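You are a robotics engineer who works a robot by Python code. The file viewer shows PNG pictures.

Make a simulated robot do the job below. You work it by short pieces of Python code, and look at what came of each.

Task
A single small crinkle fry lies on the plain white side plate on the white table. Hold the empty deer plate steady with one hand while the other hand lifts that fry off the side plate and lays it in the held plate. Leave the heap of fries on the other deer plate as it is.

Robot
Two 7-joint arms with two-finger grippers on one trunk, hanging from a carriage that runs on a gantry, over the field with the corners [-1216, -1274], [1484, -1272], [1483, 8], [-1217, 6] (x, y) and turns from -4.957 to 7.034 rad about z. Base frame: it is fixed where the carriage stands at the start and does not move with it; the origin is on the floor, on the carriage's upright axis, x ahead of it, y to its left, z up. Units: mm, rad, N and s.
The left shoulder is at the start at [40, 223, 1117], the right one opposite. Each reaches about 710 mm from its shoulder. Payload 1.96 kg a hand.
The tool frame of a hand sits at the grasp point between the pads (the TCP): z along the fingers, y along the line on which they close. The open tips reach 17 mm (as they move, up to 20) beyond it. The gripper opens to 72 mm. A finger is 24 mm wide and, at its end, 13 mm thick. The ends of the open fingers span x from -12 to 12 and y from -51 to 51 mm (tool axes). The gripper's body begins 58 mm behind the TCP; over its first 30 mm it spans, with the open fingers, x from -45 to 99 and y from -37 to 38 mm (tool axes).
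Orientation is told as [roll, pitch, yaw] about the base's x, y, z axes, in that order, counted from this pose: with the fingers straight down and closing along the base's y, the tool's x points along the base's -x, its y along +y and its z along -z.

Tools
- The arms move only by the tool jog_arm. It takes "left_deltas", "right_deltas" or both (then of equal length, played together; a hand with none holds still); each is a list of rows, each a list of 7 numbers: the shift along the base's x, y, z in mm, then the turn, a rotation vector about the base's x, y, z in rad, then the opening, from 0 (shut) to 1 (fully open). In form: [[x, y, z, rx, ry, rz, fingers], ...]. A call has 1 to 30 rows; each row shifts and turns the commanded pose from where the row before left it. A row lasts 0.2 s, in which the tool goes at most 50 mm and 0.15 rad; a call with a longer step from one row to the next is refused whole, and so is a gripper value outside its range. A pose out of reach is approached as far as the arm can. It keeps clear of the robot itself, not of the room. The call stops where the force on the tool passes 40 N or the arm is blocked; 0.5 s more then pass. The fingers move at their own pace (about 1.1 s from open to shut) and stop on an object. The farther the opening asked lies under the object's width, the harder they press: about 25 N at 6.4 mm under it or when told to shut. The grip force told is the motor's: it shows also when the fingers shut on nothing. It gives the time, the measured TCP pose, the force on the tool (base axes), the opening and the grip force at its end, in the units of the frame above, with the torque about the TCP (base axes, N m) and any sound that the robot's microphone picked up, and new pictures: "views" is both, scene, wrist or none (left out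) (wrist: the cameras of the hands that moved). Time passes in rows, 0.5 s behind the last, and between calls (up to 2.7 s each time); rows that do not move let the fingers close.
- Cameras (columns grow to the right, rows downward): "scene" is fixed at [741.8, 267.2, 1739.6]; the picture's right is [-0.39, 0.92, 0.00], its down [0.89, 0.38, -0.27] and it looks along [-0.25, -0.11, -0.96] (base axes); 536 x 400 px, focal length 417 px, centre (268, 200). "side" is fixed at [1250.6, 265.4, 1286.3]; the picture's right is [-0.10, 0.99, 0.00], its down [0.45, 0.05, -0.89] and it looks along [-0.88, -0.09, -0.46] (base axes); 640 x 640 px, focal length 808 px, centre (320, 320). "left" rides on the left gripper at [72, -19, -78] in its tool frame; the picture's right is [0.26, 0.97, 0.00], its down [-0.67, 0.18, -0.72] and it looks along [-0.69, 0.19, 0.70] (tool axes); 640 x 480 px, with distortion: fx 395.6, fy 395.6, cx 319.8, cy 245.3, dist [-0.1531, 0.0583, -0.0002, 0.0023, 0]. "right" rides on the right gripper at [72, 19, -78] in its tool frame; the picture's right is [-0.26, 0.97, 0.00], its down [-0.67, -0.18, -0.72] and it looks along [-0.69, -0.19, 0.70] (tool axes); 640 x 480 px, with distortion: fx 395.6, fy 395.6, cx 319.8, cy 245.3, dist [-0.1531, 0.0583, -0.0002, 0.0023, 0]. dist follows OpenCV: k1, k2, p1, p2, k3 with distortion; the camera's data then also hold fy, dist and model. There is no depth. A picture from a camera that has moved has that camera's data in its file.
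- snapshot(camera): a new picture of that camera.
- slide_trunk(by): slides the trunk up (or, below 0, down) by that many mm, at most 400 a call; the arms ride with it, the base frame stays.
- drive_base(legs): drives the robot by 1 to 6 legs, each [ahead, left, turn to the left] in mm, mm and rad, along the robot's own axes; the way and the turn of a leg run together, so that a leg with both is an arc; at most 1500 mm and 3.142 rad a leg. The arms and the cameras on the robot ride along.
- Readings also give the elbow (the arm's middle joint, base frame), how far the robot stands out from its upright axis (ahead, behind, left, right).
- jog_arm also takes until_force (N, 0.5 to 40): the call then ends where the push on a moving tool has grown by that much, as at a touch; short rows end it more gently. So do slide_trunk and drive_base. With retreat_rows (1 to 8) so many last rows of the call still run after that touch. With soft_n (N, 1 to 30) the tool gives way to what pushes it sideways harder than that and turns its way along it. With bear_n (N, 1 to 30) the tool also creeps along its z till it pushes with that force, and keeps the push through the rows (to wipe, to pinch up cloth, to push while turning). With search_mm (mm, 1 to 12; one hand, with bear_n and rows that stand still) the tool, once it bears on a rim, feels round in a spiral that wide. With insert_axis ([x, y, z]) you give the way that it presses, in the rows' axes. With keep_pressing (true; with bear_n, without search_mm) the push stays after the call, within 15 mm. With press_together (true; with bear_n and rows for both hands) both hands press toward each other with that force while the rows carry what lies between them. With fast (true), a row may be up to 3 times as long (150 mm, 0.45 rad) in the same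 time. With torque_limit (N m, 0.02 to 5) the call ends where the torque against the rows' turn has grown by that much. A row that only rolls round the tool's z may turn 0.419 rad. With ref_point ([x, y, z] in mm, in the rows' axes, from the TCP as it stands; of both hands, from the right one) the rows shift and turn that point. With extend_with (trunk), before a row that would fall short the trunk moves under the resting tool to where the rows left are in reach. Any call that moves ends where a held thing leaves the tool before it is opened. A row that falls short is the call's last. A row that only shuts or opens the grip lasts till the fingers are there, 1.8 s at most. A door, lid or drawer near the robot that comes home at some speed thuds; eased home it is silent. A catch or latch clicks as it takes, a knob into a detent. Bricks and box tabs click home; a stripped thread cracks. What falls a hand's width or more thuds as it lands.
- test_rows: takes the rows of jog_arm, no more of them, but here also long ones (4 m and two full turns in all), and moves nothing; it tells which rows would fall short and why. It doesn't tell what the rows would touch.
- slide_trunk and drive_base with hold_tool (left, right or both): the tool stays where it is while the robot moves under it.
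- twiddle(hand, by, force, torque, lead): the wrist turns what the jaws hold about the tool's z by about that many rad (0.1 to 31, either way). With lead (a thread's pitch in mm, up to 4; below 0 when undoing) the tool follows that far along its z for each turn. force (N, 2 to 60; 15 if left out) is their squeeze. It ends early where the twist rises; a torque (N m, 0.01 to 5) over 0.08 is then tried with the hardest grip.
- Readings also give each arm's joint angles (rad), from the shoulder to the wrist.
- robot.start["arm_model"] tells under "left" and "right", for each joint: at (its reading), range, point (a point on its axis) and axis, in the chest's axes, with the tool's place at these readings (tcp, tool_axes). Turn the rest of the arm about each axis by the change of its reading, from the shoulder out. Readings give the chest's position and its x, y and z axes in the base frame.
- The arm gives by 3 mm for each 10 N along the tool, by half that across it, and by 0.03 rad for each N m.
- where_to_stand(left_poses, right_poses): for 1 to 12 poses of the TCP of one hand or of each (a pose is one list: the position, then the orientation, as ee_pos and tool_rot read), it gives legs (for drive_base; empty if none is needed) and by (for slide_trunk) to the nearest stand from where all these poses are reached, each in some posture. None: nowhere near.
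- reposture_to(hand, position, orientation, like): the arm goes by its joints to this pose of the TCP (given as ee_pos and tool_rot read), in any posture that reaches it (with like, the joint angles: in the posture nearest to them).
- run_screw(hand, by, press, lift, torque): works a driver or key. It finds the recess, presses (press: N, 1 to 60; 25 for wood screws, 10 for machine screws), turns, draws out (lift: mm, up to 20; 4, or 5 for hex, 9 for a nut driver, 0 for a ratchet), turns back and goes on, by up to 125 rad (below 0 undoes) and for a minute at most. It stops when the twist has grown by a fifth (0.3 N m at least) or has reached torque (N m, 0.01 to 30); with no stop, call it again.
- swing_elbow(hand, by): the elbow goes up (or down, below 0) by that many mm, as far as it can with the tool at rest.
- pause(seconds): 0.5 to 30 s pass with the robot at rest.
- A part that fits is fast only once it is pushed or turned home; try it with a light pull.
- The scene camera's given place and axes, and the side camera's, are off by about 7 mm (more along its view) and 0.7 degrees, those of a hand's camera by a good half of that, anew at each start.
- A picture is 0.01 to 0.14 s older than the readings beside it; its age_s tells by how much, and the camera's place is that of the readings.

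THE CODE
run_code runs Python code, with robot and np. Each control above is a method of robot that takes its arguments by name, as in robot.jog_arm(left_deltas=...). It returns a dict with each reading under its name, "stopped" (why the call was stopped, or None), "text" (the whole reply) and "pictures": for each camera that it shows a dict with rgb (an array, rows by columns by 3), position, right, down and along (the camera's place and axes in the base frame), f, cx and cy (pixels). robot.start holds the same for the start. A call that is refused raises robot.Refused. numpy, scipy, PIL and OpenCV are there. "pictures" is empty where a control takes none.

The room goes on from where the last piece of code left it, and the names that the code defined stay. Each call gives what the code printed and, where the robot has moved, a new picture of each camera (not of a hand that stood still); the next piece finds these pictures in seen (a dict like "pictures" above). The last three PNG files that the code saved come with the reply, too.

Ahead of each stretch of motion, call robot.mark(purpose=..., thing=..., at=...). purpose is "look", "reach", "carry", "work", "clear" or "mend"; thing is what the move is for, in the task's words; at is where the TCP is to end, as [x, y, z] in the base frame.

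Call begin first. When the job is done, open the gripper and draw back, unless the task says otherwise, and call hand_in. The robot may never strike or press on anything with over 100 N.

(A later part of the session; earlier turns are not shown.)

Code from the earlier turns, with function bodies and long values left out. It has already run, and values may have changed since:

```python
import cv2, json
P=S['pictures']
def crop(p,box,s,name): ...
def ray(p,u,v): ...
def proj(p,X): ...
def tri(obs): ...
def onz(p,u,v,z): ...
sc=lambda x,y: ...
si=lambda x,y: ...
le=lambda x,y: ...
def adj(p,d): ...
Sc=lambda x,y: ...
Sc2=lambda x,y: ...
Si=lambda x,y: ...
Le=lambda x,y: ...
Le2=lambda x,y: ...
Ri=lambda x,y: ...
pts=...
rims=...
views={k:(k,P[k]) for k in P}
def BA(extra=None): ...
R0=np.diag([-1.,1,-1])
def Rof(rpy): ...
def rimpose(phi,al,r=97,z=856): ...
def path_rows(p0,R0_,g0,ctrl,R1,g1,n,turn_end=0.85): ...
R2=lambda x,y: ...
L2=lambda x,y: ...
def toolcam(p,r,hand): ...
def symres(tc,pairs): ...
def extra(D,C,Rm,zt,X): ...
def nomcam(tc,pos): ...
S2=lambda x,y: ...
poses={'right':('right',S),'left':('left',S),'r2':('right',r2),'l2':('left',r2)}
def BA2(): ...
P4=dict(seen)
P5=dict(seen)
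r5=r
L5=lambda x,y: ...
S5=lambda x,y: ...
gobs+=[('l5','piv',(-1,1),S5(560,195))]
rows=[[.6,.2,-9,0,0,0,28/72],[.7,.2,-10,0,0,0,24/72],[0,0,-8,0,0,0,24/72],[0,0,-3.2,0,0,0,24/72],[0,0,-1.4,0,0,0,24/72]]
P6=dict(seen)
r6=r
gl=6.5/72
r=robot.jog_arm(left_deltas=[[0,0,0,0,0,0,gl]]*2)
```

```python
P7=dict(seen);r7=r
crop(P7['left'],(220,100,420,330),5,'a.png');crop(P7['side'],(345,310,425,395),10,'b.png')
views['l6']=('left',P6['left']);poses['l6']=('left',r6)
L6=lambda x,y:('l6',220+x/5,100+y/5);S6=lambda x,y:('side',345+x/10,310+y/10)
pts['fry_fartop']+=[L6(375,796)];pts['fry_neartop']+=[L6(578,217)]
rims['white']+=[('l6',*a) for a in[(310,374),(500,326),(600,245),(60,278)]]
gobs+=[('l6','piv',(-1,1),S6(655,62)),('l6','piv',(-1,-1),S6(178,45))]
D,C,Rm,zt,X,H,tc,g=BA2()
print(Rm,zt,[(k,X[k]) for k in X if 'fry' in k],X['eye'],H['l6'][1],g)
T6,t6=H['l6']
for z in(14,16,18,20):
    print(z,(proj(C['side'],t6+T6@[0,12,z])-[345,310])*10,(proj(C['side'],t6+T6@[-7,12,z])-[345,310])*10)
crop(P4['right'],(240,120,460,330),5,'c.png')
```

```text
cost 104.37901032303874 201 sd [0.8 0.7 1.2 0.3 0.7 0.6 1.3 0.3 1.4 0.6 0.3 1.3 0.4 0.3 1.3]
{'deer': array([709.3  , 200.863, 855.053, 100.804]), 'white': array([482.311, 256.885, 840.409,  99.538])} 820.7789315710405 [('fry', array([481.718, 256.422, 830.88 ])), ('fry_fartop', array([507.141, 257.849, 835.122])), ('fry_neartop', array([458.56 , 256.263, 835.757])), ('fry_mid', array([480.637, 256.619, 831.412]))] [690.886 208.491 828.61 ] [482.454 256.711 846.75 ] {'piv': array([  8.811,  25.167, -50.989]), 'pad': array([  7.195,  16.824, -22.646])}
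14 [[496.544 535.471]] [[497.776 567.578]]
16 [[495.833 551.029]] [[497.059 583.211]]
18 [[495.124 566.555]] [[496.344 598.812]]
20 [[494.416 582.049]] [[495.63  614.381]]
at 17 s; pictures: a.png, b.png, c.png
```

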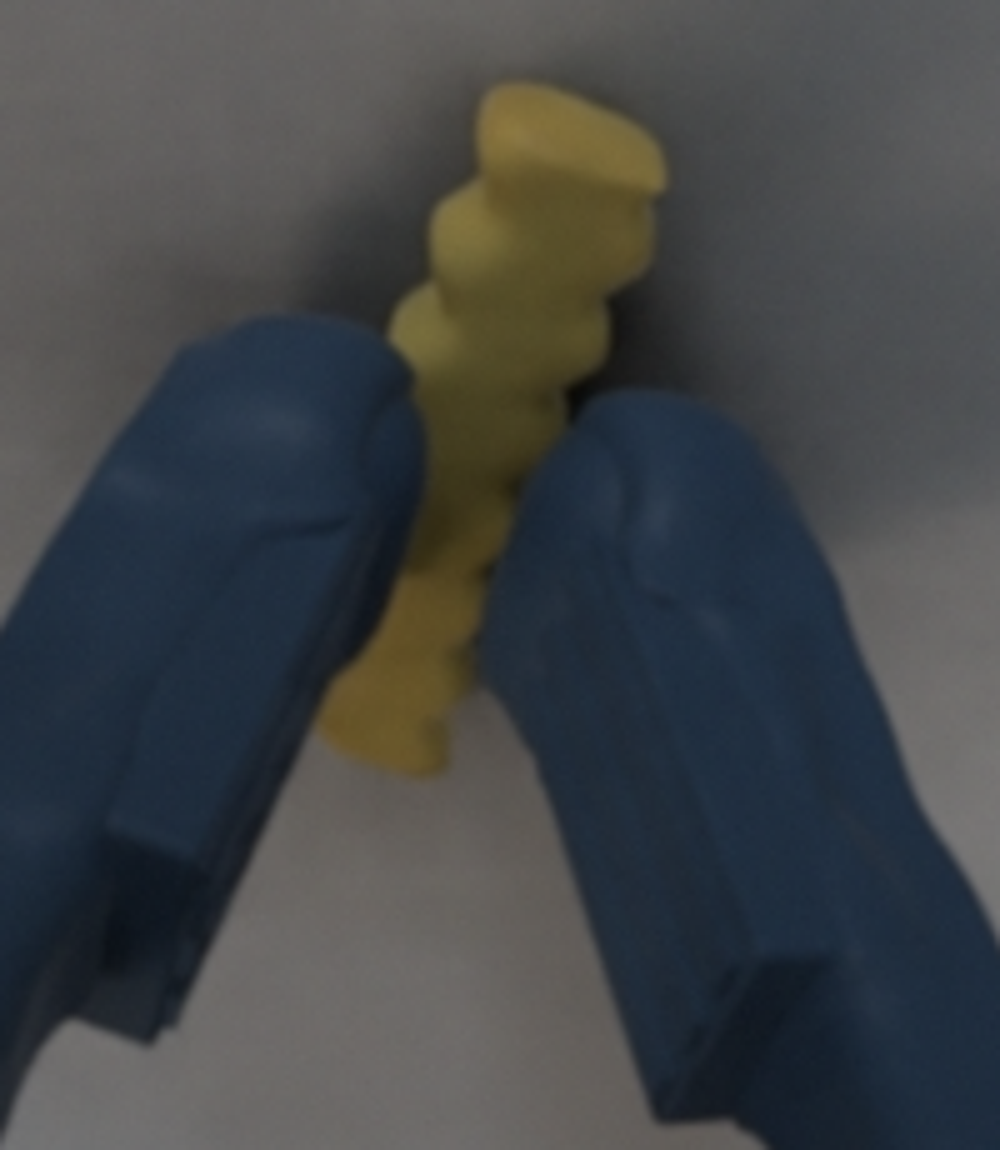

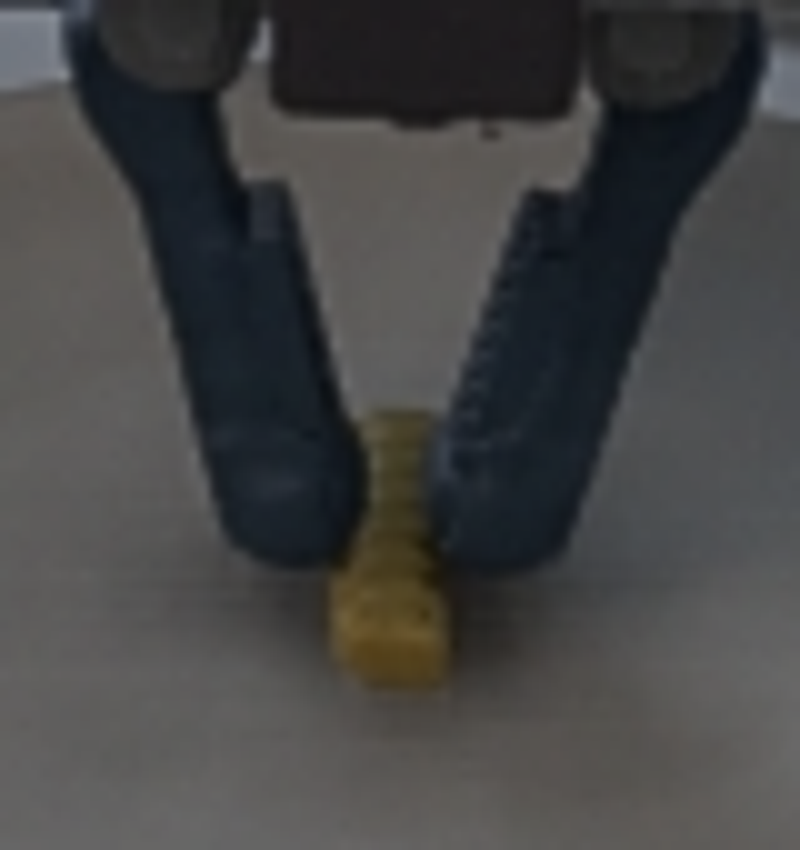

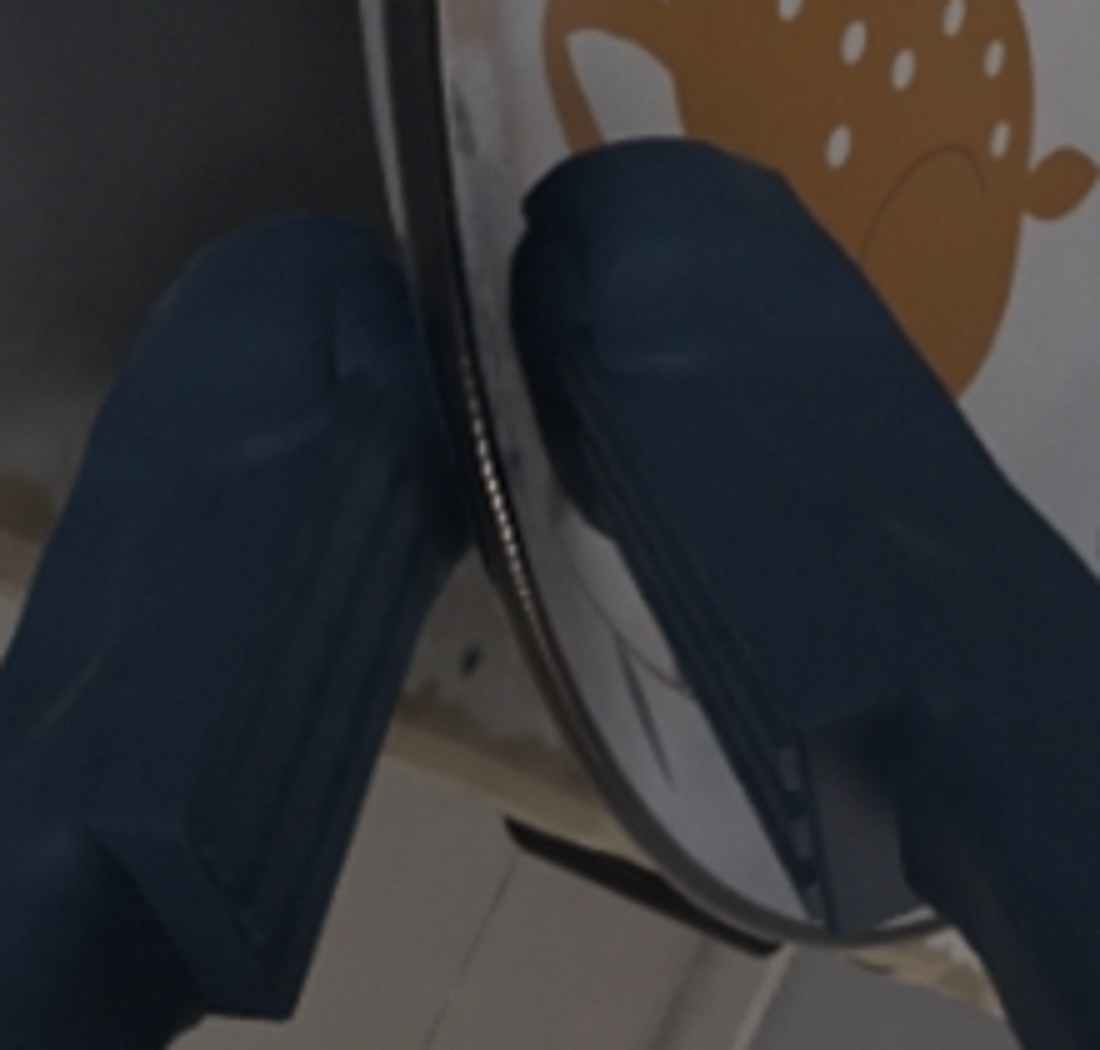

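```python
robot.mark(purpose="mend",thing="small crinkle fry",at=[483.,256.8,843.])
r=robot.jog_arm(left_deltas=[[0,0,0,0,0,0,16/72]]);print(r['stopped'],r['left_ee_pos'],r['left_contact_force'],r['left_opening'])
r=robot.jog_arm(left_deltas=[[0,0,-0.9,0,0,0,16/72]]*8,until_force=2.5);print(r['text'])
```

```text
None [482.6, 257.8, 851.3] [-0.4, 0.0, -0.1] 16.0
time: 19.5
left_ee_pos: [481.9, 257.4, 844.8]
left_tool_rot: [0.003, 0.001, 0.037]
left_contact_force: [-0.4, 0.4, 0.6]
left_moment: [-0.02, -0.02, -0.01]
left_opening: 16.0
left_grip_force: 0.1
left_joint angles: [2.353, -0.147, -0.29, 2.328, -0.305, -0.063, -0.049]
left_elbow: [444.0, 194.1, 1277.6]
right_ee_pos: [664.7, 112.7, 851.5]
right_tool_rot: [0.874, -0.002, -0.484]
right_contact_force: [0.2, 0.4, 2.1]
right_moment: [-0.02, 0.05, 0.01]
right_opening: 4.3
right_grip_force: 22.7
right_joint angles: [1.681, -0.009, 0.862, 1.363, 0.077, 0.087, 0.4]
right_elbow: [498.4, -200.9, 1126.0]
left joints allow a turn about the tool's z of: [2.967, -3.142]
trunk travel left (down, up): [-439.0, 401.0]
robot x, y, heading: [201.5, 1.1, -0.0]
stands out: [487.0, 94.0, 297.0, 285.0]
chest position: [201.2, 1.2, 1115.8]
chest axes: [[1.0, -0.0019, 0.0002], [0.0019, 1.0, 0.0001], [-0.0002, -0.0001, 1.0]]
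stopped in row 4 (left hand): the force on the tool changed by as much as was asked; the commanded pose now lies on the row's line, as far along as the tool got
at 20 s; pictures: scene, left, side
```

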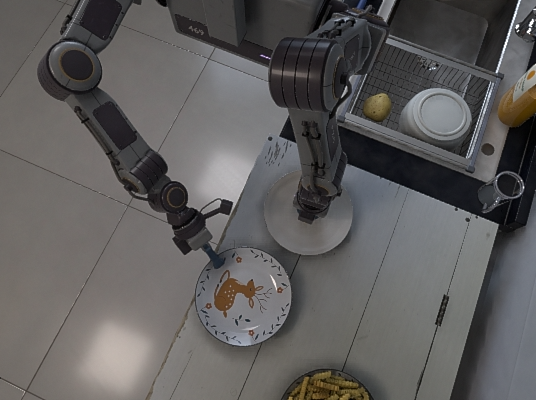

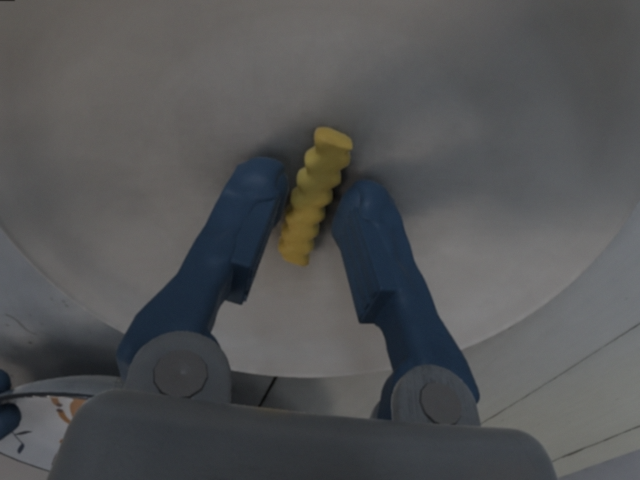

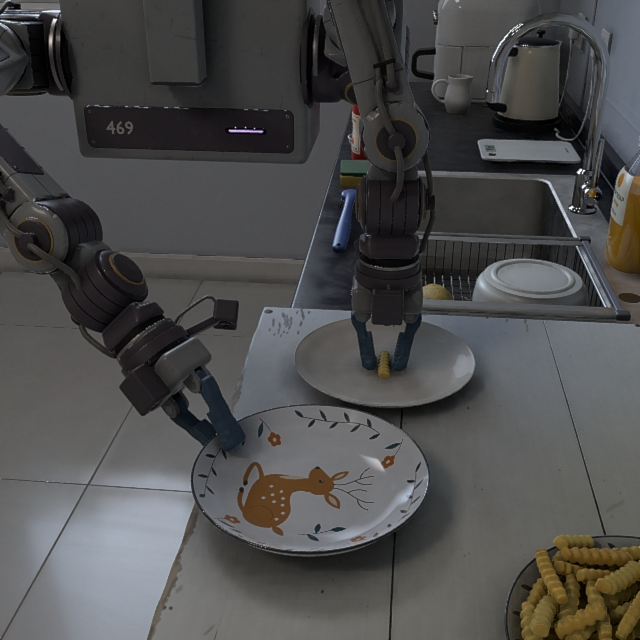

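```python
P8=dict(seen);r8=r
robot.mark(purpose="reach",thing="small crinkle fry",at=[482.5,257.,844.])
r=robot.jog_arm(left_deltas=[[0,0,0,0,0,0,16/72]]+[[0,0,0,0,0,0,gl]]*3,bear_n=4);print(r['text'])
```

```text
time: 21.1
left_ee_pos: [483.8, 257.5, 844.5]
left_tool_rot: [0.001, 0.001, 0.037]
left_contact_force: [-1.0, -0.5, 2.6]
left_mean force: [-0.47, -0.68, 2.17]
left_moment: [-0.02, -0.01, 0.02]
left_opening: 10.5
left_grip_force: 15.2
left_joint angles: [2.351, -0.148, -0.288, 2.325, -0.305, -0.063, -0.045]
left_elbow: [442.7, 192.3, 1278.4]
right_ee_pos: [664.7, 112.7, 851.5]
right_tool_rot: [0.874, -0.002, -0.484]
right_contact_force: [1.2, 0.4, 2.1]
right_mean force: [0.56, 0.76, 1.96]
right_moment: [-0.04, 0.06, -0.03]
right_opening: 4.3
right_grip_force: 23.0
right_joint angles: [1.681, -0.009, 0.862, 1.363, 0.077, 0.087, 0.4]
right_elbow: [498.4, -200.9, 1126.0]
left joints allow a turn about the tool's z of: [2.967, -3.142]
trunk travel left (down, up): [-439.0, 401.0]
robot x, y, heading: [201.4, 1.1, -0.0]
stands out: [487.0, 94.0, 296.0, 285.0]
chest position: [201.1, 1.2, 1115.9]
chest axes: [[1.0, -0.0019, 0.0002], [0.0019, 1.0, 0.0001], [-0.0002, -0.0001, 1.0]]
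at 21 s; pictures: scene, left, side
```

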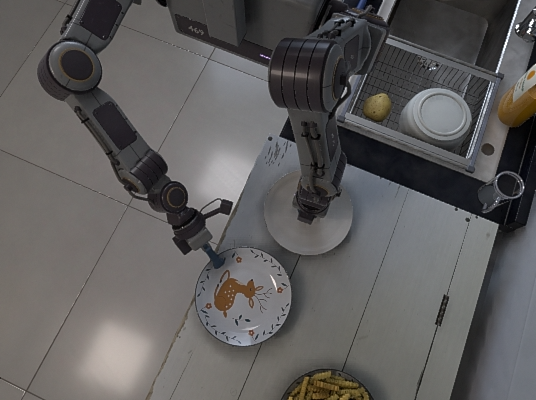

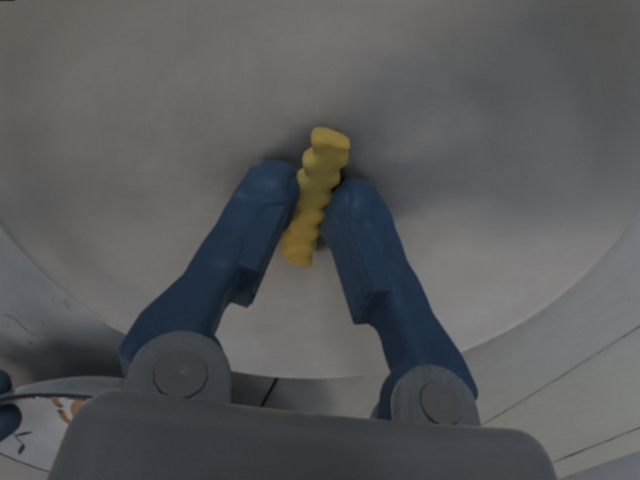

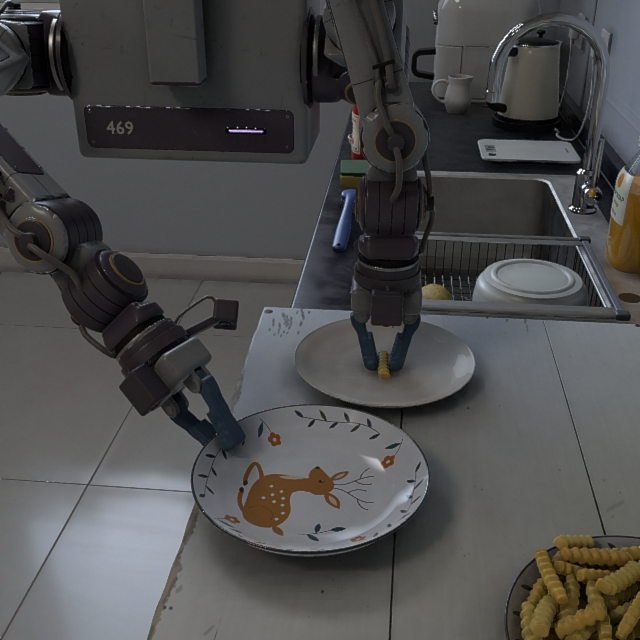

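```python
P9=dict(seen);r9=r
p0=np.array([483.2,257.3,844.2]);tgt=np.array([708.,203.,857.])
rows=path_rows(p0,Rof([0,0,.037]),gl,[p0+[0,0,85],tgt+[0,0,80],tgt],Rof([0,0,-.12]),gl,17)
print((p0+np.cumsum(np.array(rows)[:,:3],0)).round())
t=robot.test_rows(left_deltas=rows);print(t['text'])
if 'every row' in t['text']:
    robot.mark(purpose="carry",thing="small crinkle fry",at=[708.,203.,848.])
    r=robot.jog_arm(left_deltas=rows);print(r['text'])
```

```text
[[483. 257. 847.]
 [484. 257. 854.]
 [488. 256. 864.]
 [495. 254. 875.]
 [508. 251. 887.]
 [528. 247. 898.]
 [552. 241. 906.]
 [581. 234. 911.]
 [610. 227. 913.]
 [639. 220. 910.]
 [663. 214. 904.]
 [683. 209. 896.]
 [696. 206. 885.]
 [704. 204. 875.]
 [707. 203. 866.]
 [708. 203. 859.]
 [708. 203. 857.]]
every row is in reach
time: 23.3
left_ee_pos: [606.3, 226.4, 911.5]
left_tool_rot: [0.002, 0.003, -0.065]
left_contact_force: [1.3, 0.4, -0.2]
left_moment: [0.01, -0.02, -0.01]
left_opening: 6.0
left_grip_force: 0.0
left_joint angles: [2.412, -0.168, -0.215, 1.84, -0.318, -0.576, 0.061]
left_elbow: [434.4, 181.8, 1287.4]
right_ee_pos: [664.7, 112.7, 851.5]
right_tool_rot: [0.871, -0.001, -0.485]
right_contact_force: [0.9, 0.3, 2.7]
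right_moment: [-0.06, 0.03, -0.04]
right_opening: 4.3
right_grip_force: 23.2
right_joint angles: [1.681, -0.01, 0.862, 1.363, 0.077, 0.086, 0.4]
right_elbow: [498.4, -200.9, 1126.0]
left joints allow a turn about the tool's z of: [2.094, -3.316]
trunk travel left (down, up): [-439.0, 401.0]
robot x, y, heading: [201.4, 1.1, -0.0]
stands out: [487.0, 94.0, 281.0, 285.0]
chest position: [201.1, 1.2, 1115.8]
chest axes: [[1.0, -0.0018, 0.0001], [0.0018, 1.0, 0.0001], [-0.0001, -0.0001, 1.0]]
stopped in row 10 (left hand): the held thing left the tool; the commanded pose is now the measured one
at 23 s; pictures: scene, left, side
```

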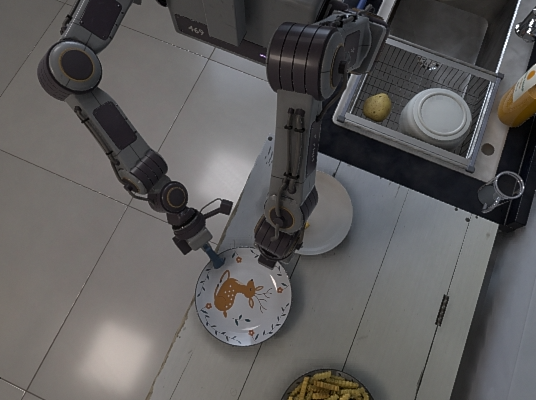

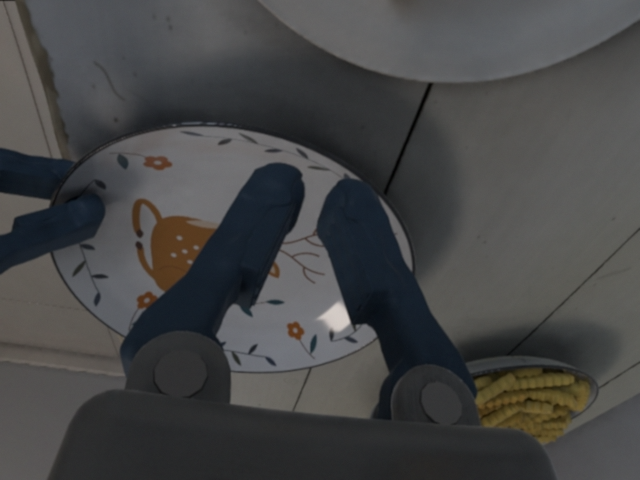

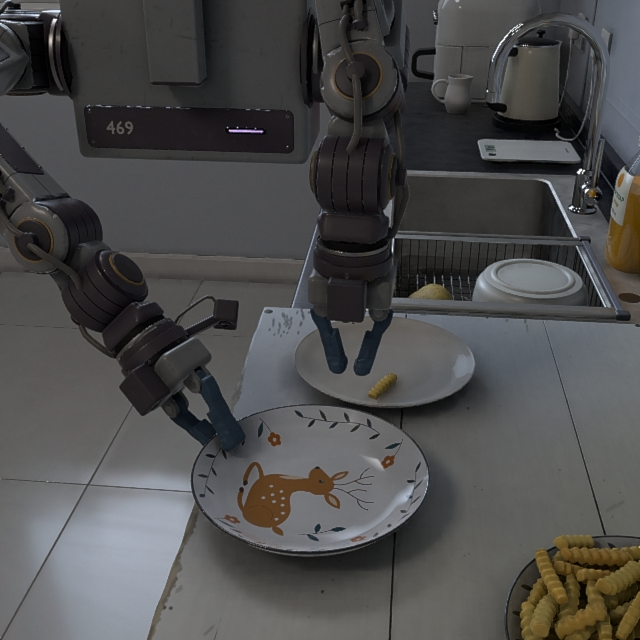

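```python
P10=dict(seen);r10=r
sn=[robot.snapshot(camera='side')['pictures']['side'] for i in range(4)]
av=dict(sn[0]);av['rgb']=np.clip(np.mean([s['rgb'] for s in sn],0)*1.8,0,255)
crop(av,(305,300,415,410),9,'a.png')
b=dict(P['side']);b['rgb']=np.clip(b['rgb']*2.0,0,255);crop(b,(95,0,210,85),10,'b.png')
im=np.hstack([np.clip(p['left']['rgb'][110:290,250:390]*1.6,0,255) for p in(P6,P8,P9)])
crop(dict(rgb=im),(0,0,420,180),4,'c.png')
```

```text
at 23 s; pictures: a.png, b.png, c.png
```

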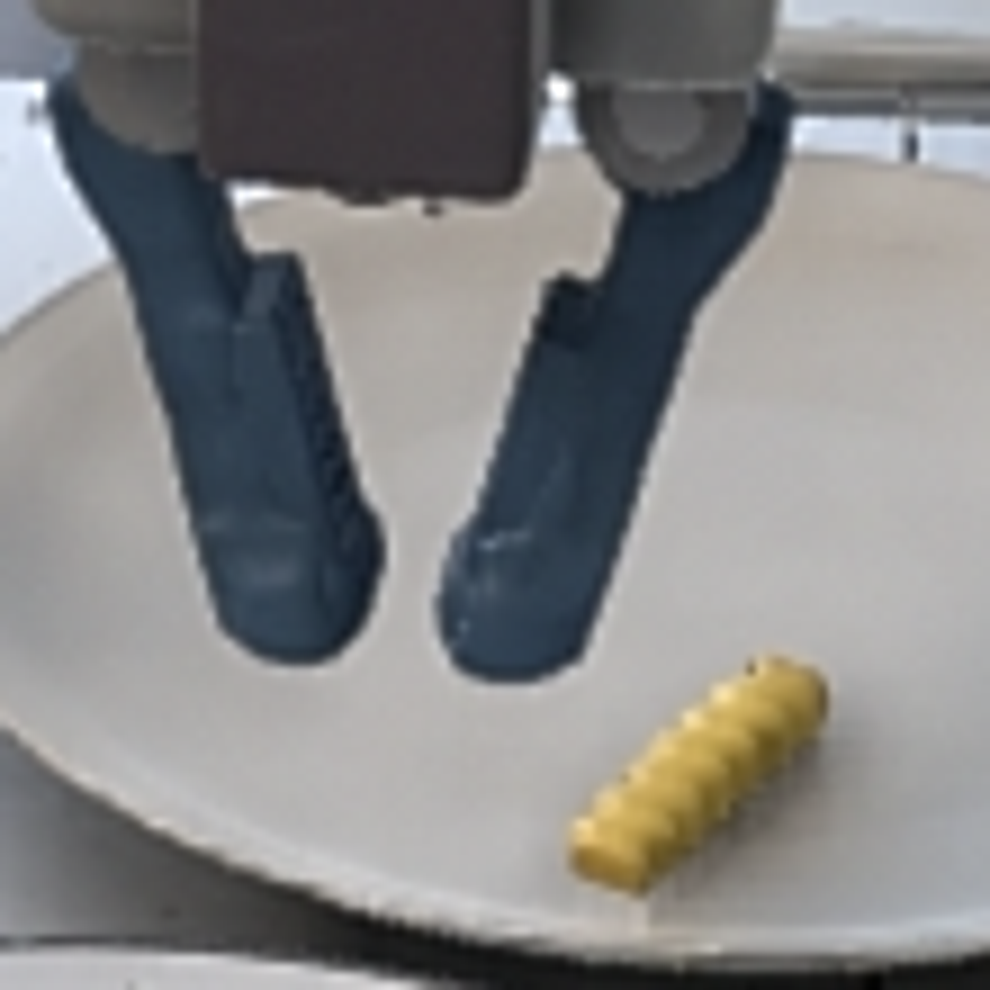

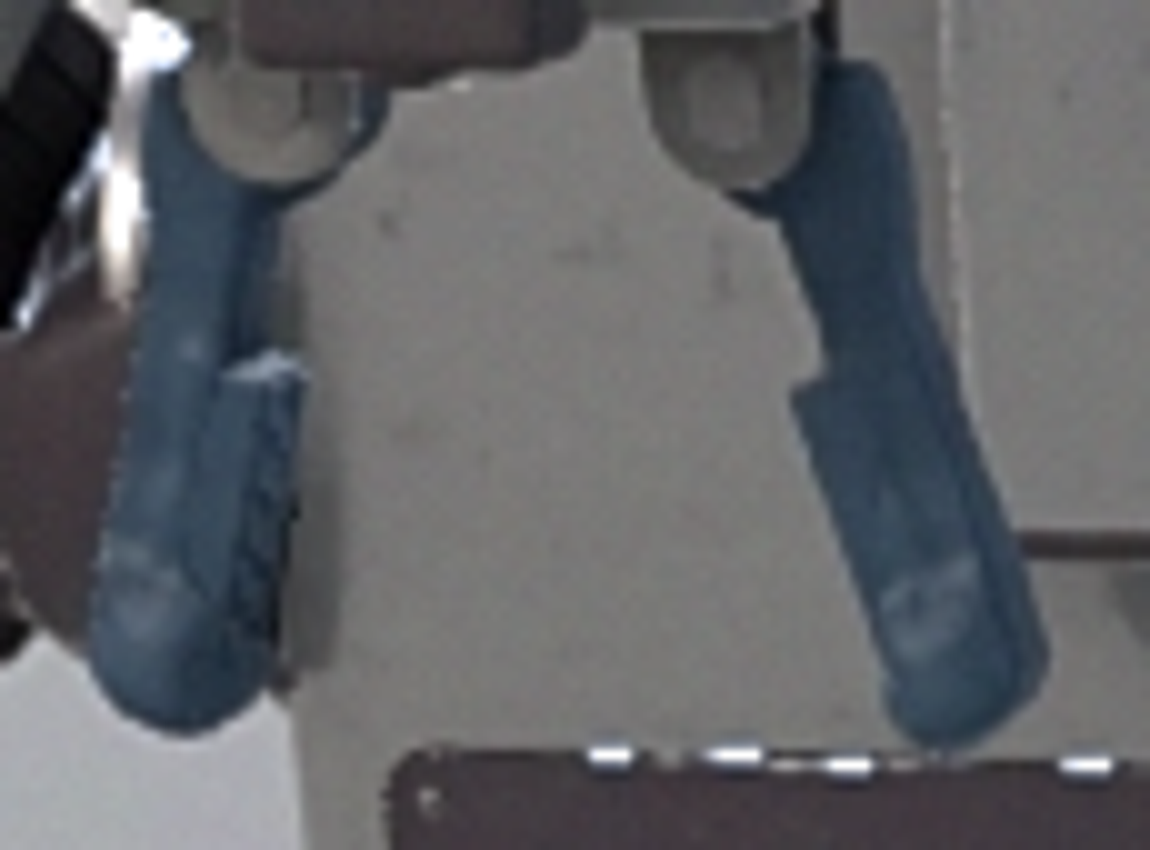

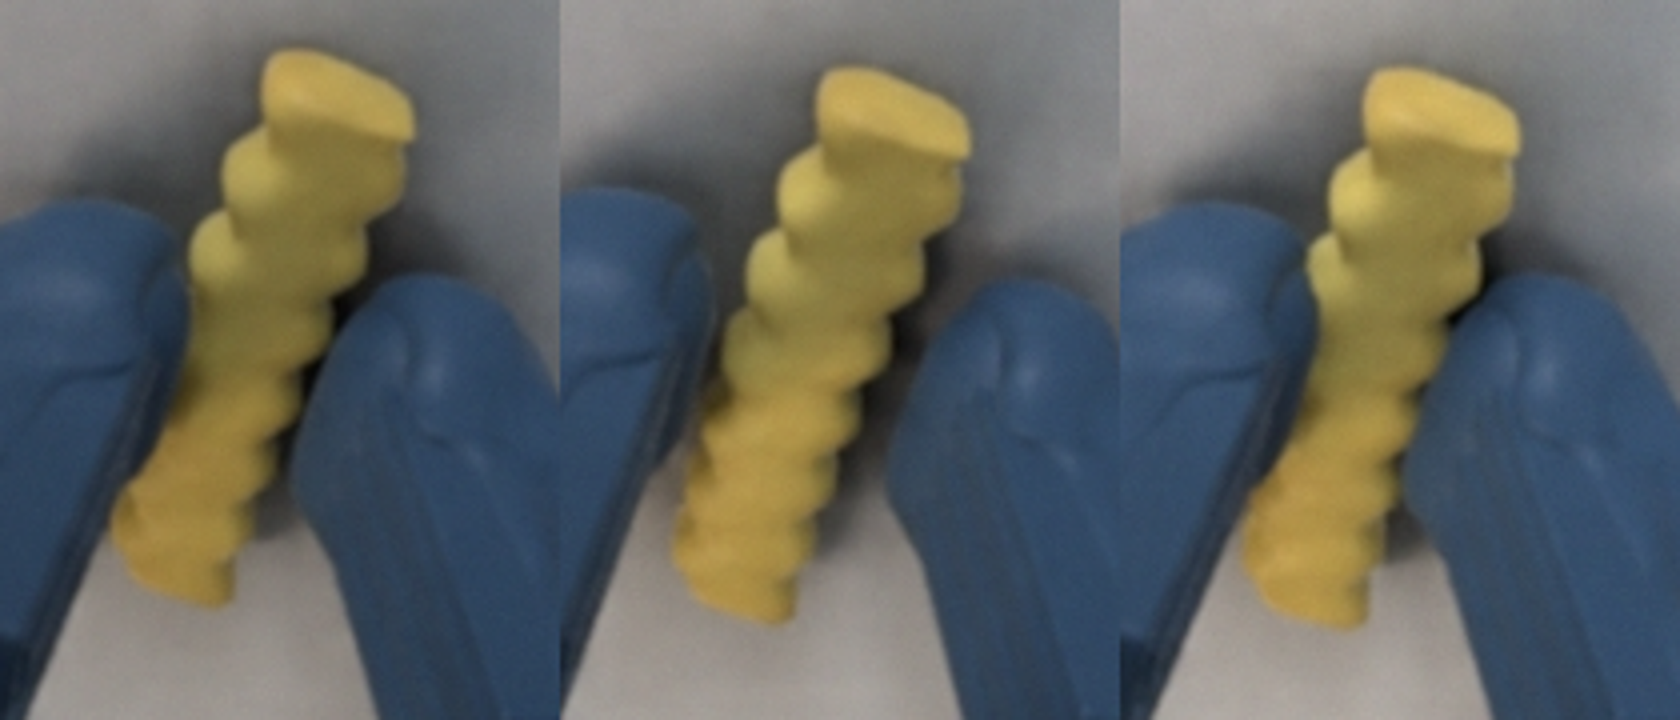

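```python
S10=lambda x,y:('side',305+x/9,300+y/9)
wc=Rm['white'][:2]
for n,o in dict(near=S10(610,842),far=S10(790,664),mid=S10(700,775)).items():
    for z in(831,835,838,841):
        Y=onz(C['side'],*o[1:],z);print(n,Y.round(1),np.linalg.norm(Y[:2]-wc).round(1))
sn=[robot.snapshot(camera='scene')['pictures']['scene'] for i in range(4)]
av=dict(sn[0]);av['rgb']=np.clip(np.mean([s['rgb'] for s in sn],0)*1.8,0,255)
crop(av,(280,200,340,260),12,'a.png')
def stretch(p,box,s,name,lo,hi):
    g=cv2.GaussianBlur(p['rgb'].astype(np.float32).mean(2),(0,0),1.0);g=np.clip((g-lo)/(hi-lo)*255,0,255)
    crop(dict(rgb=np.dstack([g]*3)),box,s,name)
stretch(P['left'],(80,20,300,220),4,'b.png',100,135)
stretch(P['side'],(285,305,485,415),5,'c.png',75,115)
```

```text
near [543.4 247.2 831. ] 61.9
near [549.7 247.3 835. ] 68.1
near [554.5 247.4 838. ] 72.8
near [559.2 247.5 841. ] 77.4
far [501.2 267.2 831. ] 21.5
far [507.9 267.2 835. ] 27.6
far [512.9 267.1 838. ] 32.3
far [517.9 267.1 841. ] 37.0
mid [527.7 257.1 831. ] 45.4
mid [534.1 257.2 835. ] 51.8
mid [539.  257.2 838. ] 56.6
mid [543.8 257.3 841. ] 61.5
at 23 s; pictures: a.png, b.png, c.png
```

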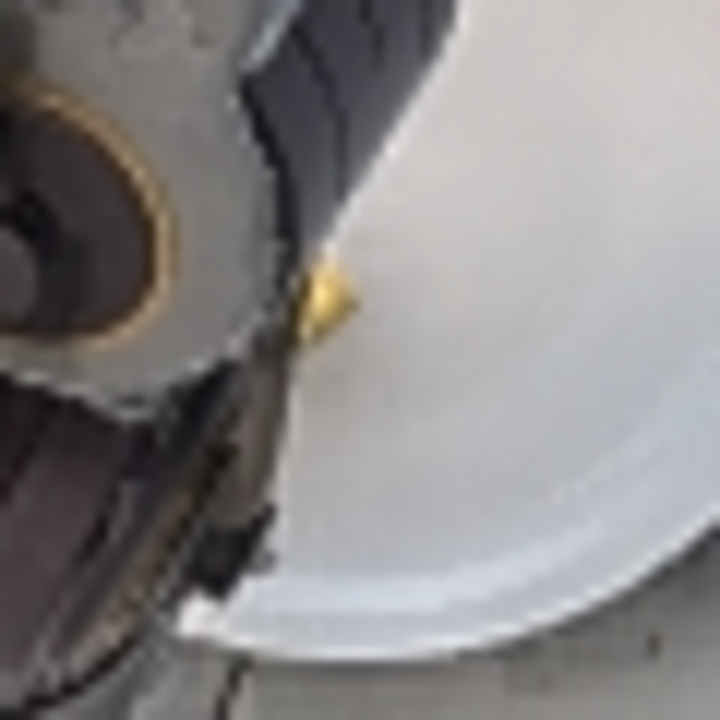

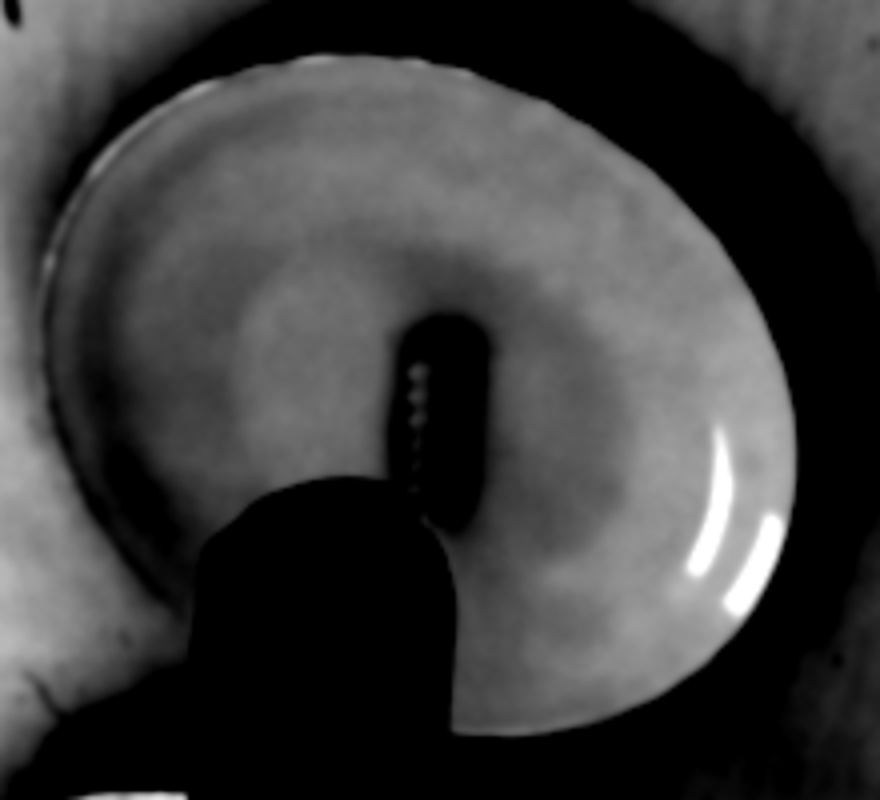

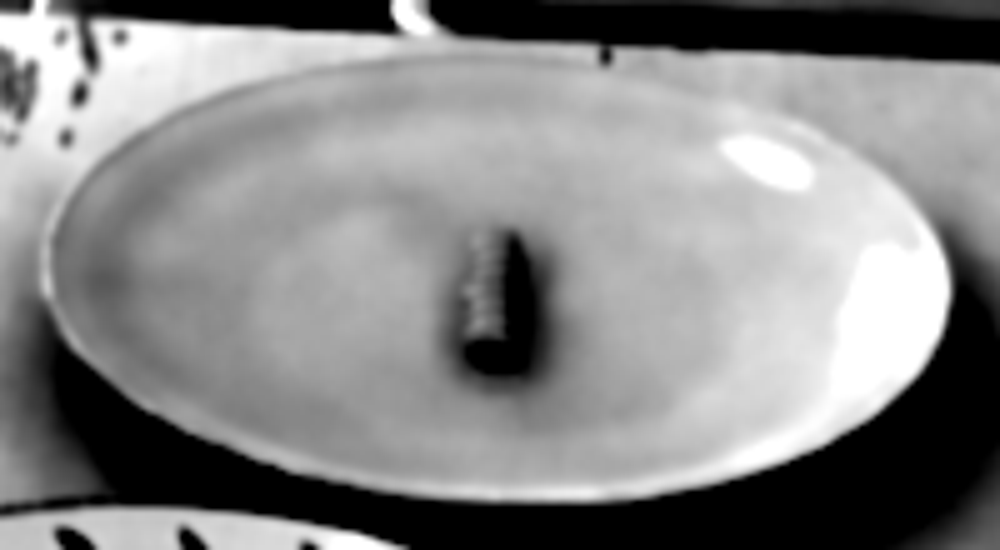

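```python
hov=np.array([529.5,257.3,864.])
robot.mark(purpose="mend",thing="small crinkle fry",at=[529.5,257.3,844.5])
rows=path_rows(np.array(r10['left_ee_pos']),Rof(r10['left_tool_rot']),14/72,[hov+[0,0,45],hov],Rof([0,0,-.43]),22/72,7,turn_end=.8)
r=robot.jog_arm(left_deltas=rows,views='both');print(r['text'])
P11=dict(r['pictures']);r11=r
P11['side']=robot.snapshot(camera='side')['pictures']['side']
crop(dict(rgb=np.clip(P11['left']['rgb']*1.5,0,255)),(240,70,400,260),6,'a.png');crop(dict(rgb=np.clip(P11['side']['rgb']*1.7,0,255)),(335,310,435,410),9,'b.png')
```

```text
time: 25.9
left_ee_pos: [530.5, 259.4, 865.7]
left_tool_rot: [0.004, 0.0, -0.428]
left_contact_force: [-0.8, -0.4, 0.7]
left_moment: [0.01, -0.01, -0.04]
left_opening: 21.2
left_grip_force: 0.0
left_joint angles: [2.374, -0.168, -0.311, 2.152, -0.339, -0.25, -0.456]
left_elbow: [439.4, 184.7, 1284.3]
right_ee_pos: [664.8, 112.8, 851.8]
right_tool_rot: [0.871, -0.001, -0.485]
right_contact_force: [-0.1, 0.5, 1.9]
right_moment: [-0.04, 0.05, -0.03]
right_opening: 4.3
right_grip_force: 23.1
right_joint angles: [1.681, -0.01, 0.862, 1.361, 0.077, 0.086, 0.4]
right_elbow: [500.0, -195.5, 1126.9]
left joints allow a turn about the tool's z of: [2.618, -3.665]
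trunk travel left (down, up): [-439.0, 401.0]
robot x, y, heading: [201.4, 1.1, -0.0]
stands out: [488.0, 94.0, 303.0, 285.0]
chest position: [201.1, 1.2, 1116.5]
chest axes: [[1.0, -0.0019, 0.0001], [0.0019, 1.0, 0.0001], [-0.0001, -0.0001, 1.0]]
at 26 s; pictures: scene, left, side, a.png, b.png
```

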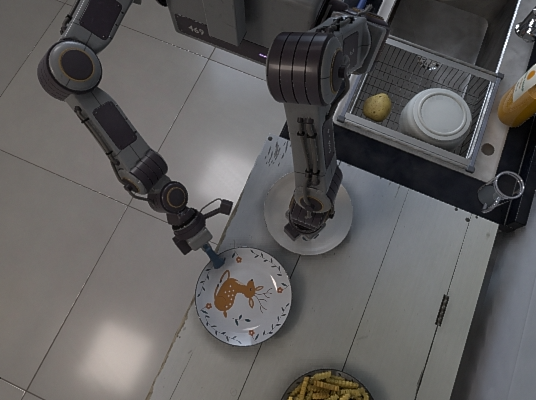

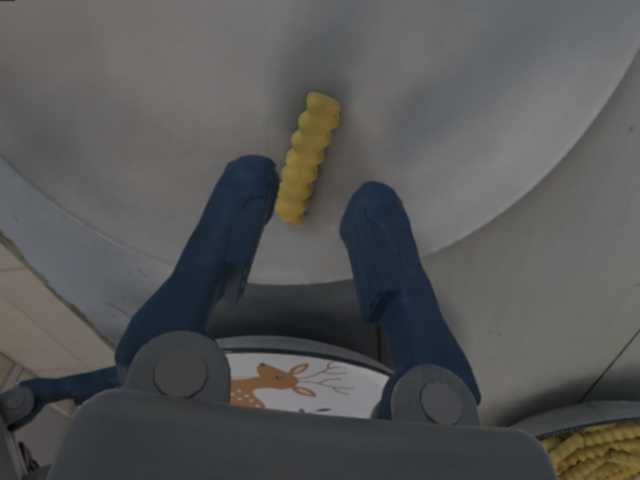

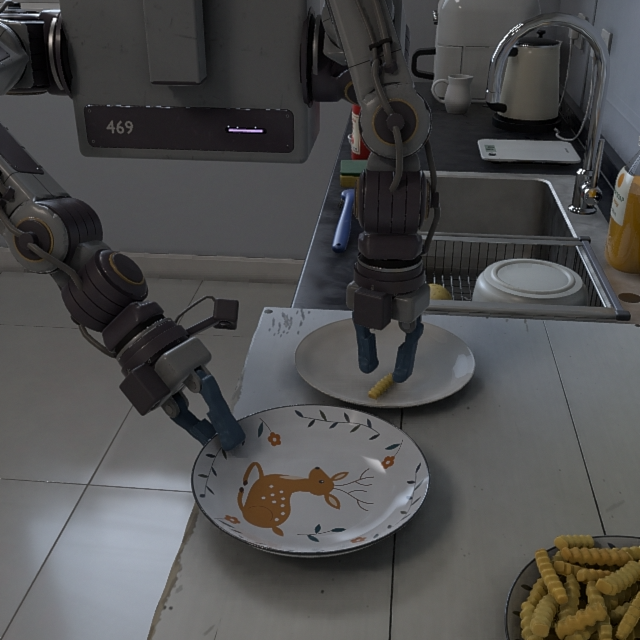

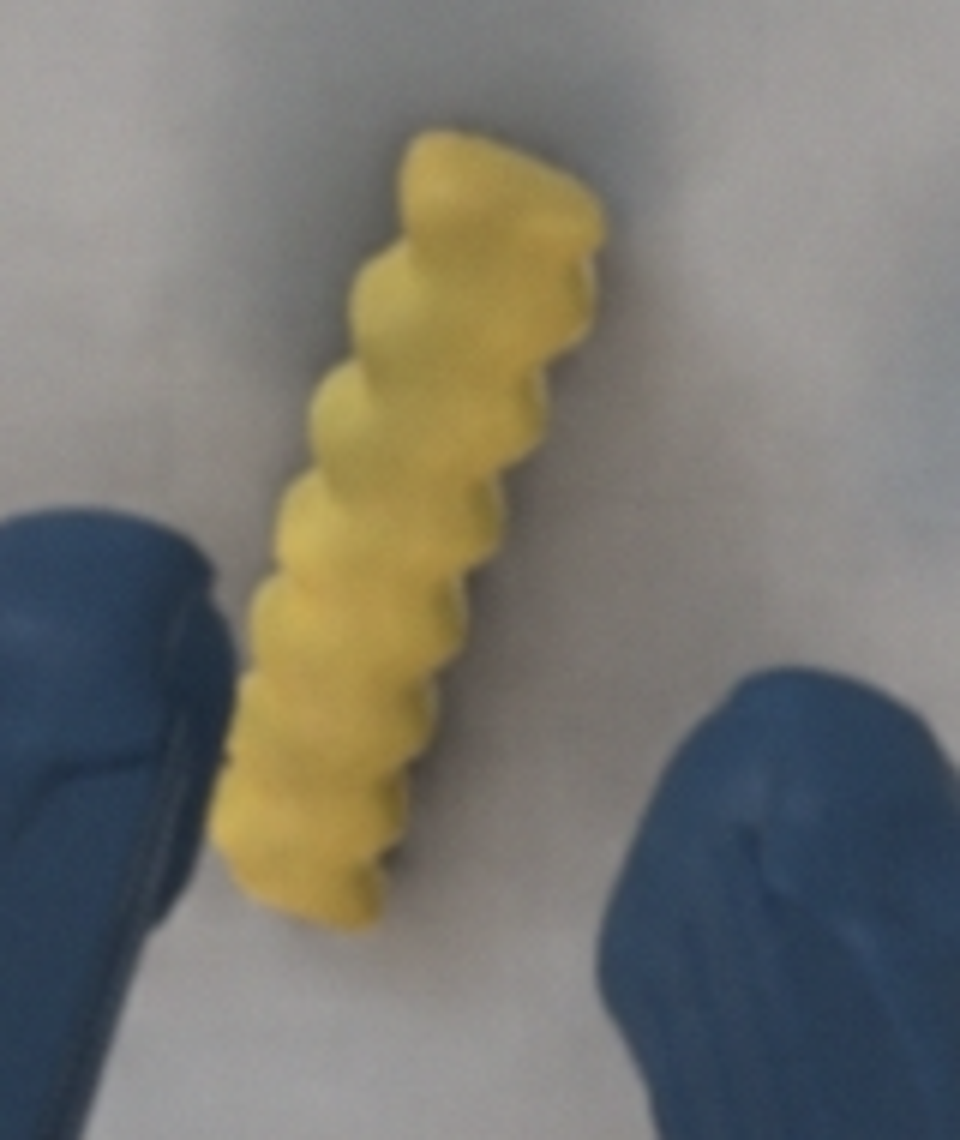

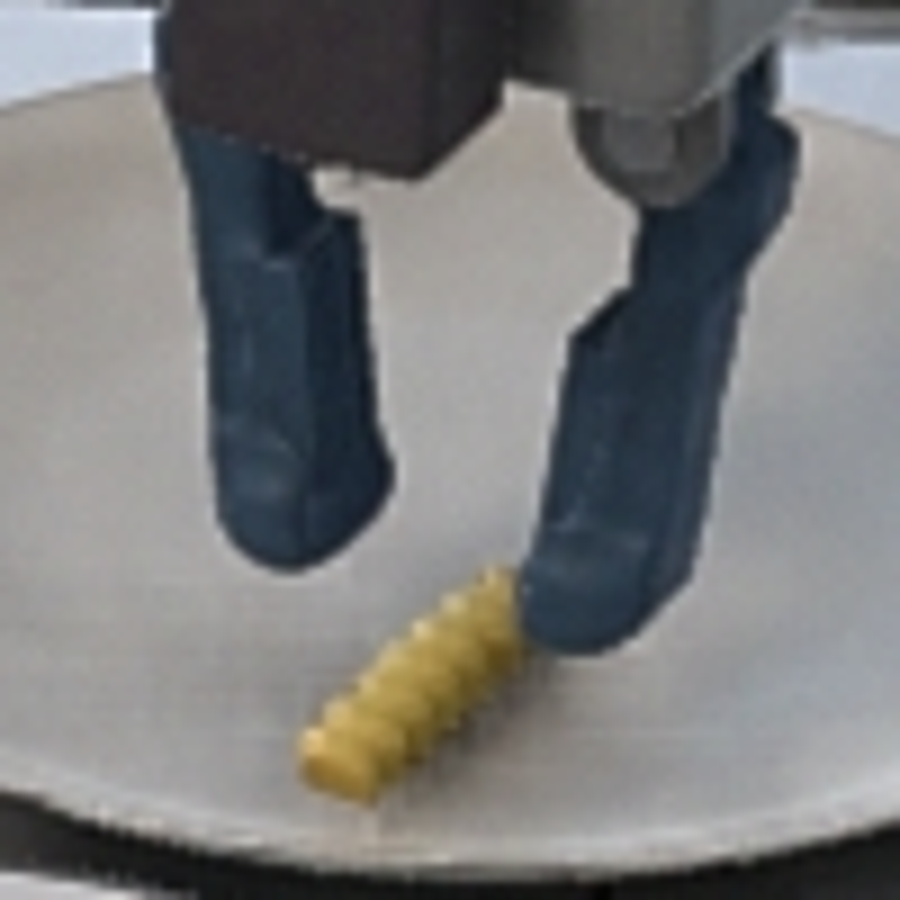

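```python
def handcam(rr,h='left'):
    T=Rof(rr[h+'_tool_rot']).as_matrix()@R0;t=np.array(rr[h+'_ee_pos']);q=dict(tc[h]);q['position']=T@q['position']+t
    for a in('right','down','along'):q[a]=T@q[a]
    return q,T,t
q,T11,t11=handcam(r11)
L11=lambda x,y:(q,240+x/6,70+y/6)
A,e1=tri([L11(500,212),(C['side'],*S10(795,668)[1:])]);B,e2=tri([L11(305,915),(C['side'],*S10(610,845)[1:])])
print(A,e1,B,e2,np.linalg.norm(A-B),T11.T@(A-t11),T11.T@(B-t11))
def frymask(p,box=(230,40,420,330)):
    a=cv2.GaussianBlur(p['rgb'].astype(np.float32),(0,0),.8);m=((a[...,0]-a[...,2])/(a[...,0]+a[...,2]+1)>.25)
    M=np.zeros_like(m);M[box[1]:box[3],box[0]:box[2]]=m[box[1]:box[3],box[0]:box[2]]
    n,lab,st,c=cv2.connectedComponentsWithStats(M.astype(np.uint8))
    if n<2:return None
    return lab==1+np.argmax(st[1:,4])
for nm,pp,rr,z in(('5',P5,r5,831),('8',P8,r8,831),('9',P9,r9,831),('11',P11,r11,832)):
    m=frymask(pp['left']);v,u=np.nonzero(m);qq,TT,tt=handcam(rr)
    Y=np.array([TT.T@(onz(qq,a,b,z)-tt) for a,b in zip(u,v)]);k=np.abs(Y[:,0])<18;pf=np.polyfit(Y[k,0],Y[k,1],1);w=Y[k,1]-np.polyval(pf,Y[k,0])
    print(nm,pf,Y[:,0].min().round(1),Y[:,0].max().round(1),np.ptp(w).round(1),v.min(),v.max())
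print(proj(C['side'],t11+T11@(g['piv']*[-1,1,1])),335+648/9,310+140/9)
```

```text
[507.513 267.36  834.281] [array([ 1.4, -0.2]), array([-0.3, -0.1])] [551.692 247.356 835.843] [array([ 0.1, -0. ]), array([ 0., -0.])] 48.52167554488641 [24.217 -2.425 31.409] [-24.279  -2.281  29.848]
5 [ 0.048 -0.331] -28.4 25.2 12.3 83 205
8 [ 0.042 -0.874] -29.2 26.1 12.9 128 265
9 [-0.015 -0.307] -29.2 26.0 12.6 128 266
11 [ 0.031 -3.543] -27.9 26.4 12.3 93 224
[[406.887 324.603]] 407.0 325.55555555555554
at 26 s; pictures: none, as the robot has not moved
```

```python
dy=T11[:,1]*-2.9
rows=[[dy[0]*.7,dy[1]*.7,-4,0,0,-.012,20/72],[dy[0]*.3,dy[1]*.3,-5,0,0,-.008,20/72],[0,0,-5,0,0,0,20/72],[0,0,-3.5,0,0,0,20/72]]+[[0,0,-1.2,0,0,0,20/72]]*6
rows=[[float(a) for a in w] for w in rows]
r=robot.jog_arm(left_deltas=rows,until_force=3);print(r['stopped'],r['left_ee_pos'],r['left_contact_force'],r['left_opening'])
gl=9/72
if r['left_ee_pos'][2]<847.5:
    r=robot.jog_arm(left_deltas=[[0,0,0,0,0,0,20/72]]*2+[[0,0,0,0,0,0,gl]]*3,bear_n=7,views='wrist');print(r['text'])
    P12=dict(r['pictures']);r12=r
    v,u=np.nonzero(frymask(P12['left']));print(v.min(),v.max(),v.mean(),u.mean())
```

```text
stopped in row 7 (left hand): the force on the tool changed by as much as was asked; the commanded pose now lies on the row's line, as far along as the tool got [528.0, 256.5, 846.4] [0.8, -0.4, -0.9] 21.2
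time: 29.4
left_ee_pos: [529.7, 256.3, 844.6]
left_tool_rot: [0.0, -0.001, -0.451]
left_contact_force: [-1.6, -1.7, 7.2]
left_mean force: [-1.17, -0.92, 5.66]
left_moment: [-0.04, 0.01, -0.02]
left_opening: 10.4
left_grip_force: 2.3
left_joint angles: [2.3, -0.162, -0.295, 2.131, -0.332, -0.195, -0.466]
left_elbow: [453.6, 187.4, 1268.9]
right_ee_pos: [664.8, 112.8, 851.9]
right_tool_rot: [0.871, -0.001, -0.485]
right_contact_force: [0.4, 0.5, 2.2]
right_mean force: [0.18, 0.5, 1.65]
right_moment: [-0.05, 0.04, -0.03]
right_opening: 4.3
right_grip_force: 23.5
right_joint angles: [1.681, -0.01, 0.862, 1.361, 0.077, 0.086, 0.4]
right_elbow: [500.0, -195.5, 1126.9]
left joints allow a turn about the tool's z of: [2.618, -3.665]
trunk travel left (down, up): [-440.0, 400.0]
robot x, y, heading: [201.4, 1.1, -0.0]
stands out: [488.0, 94.0, 300.0, 285.0]
chest position: [201.1, 1.2, 1116.5]
chest axes: [[1.0, -0.0019, 0.0001], [0.0019, 1.0, 0.0001], [-0.0001, -0.0001, 1.0]]
126 264 191.24531874605512 315.0119924258363
at 29 s; pictures: scene, left, side
```

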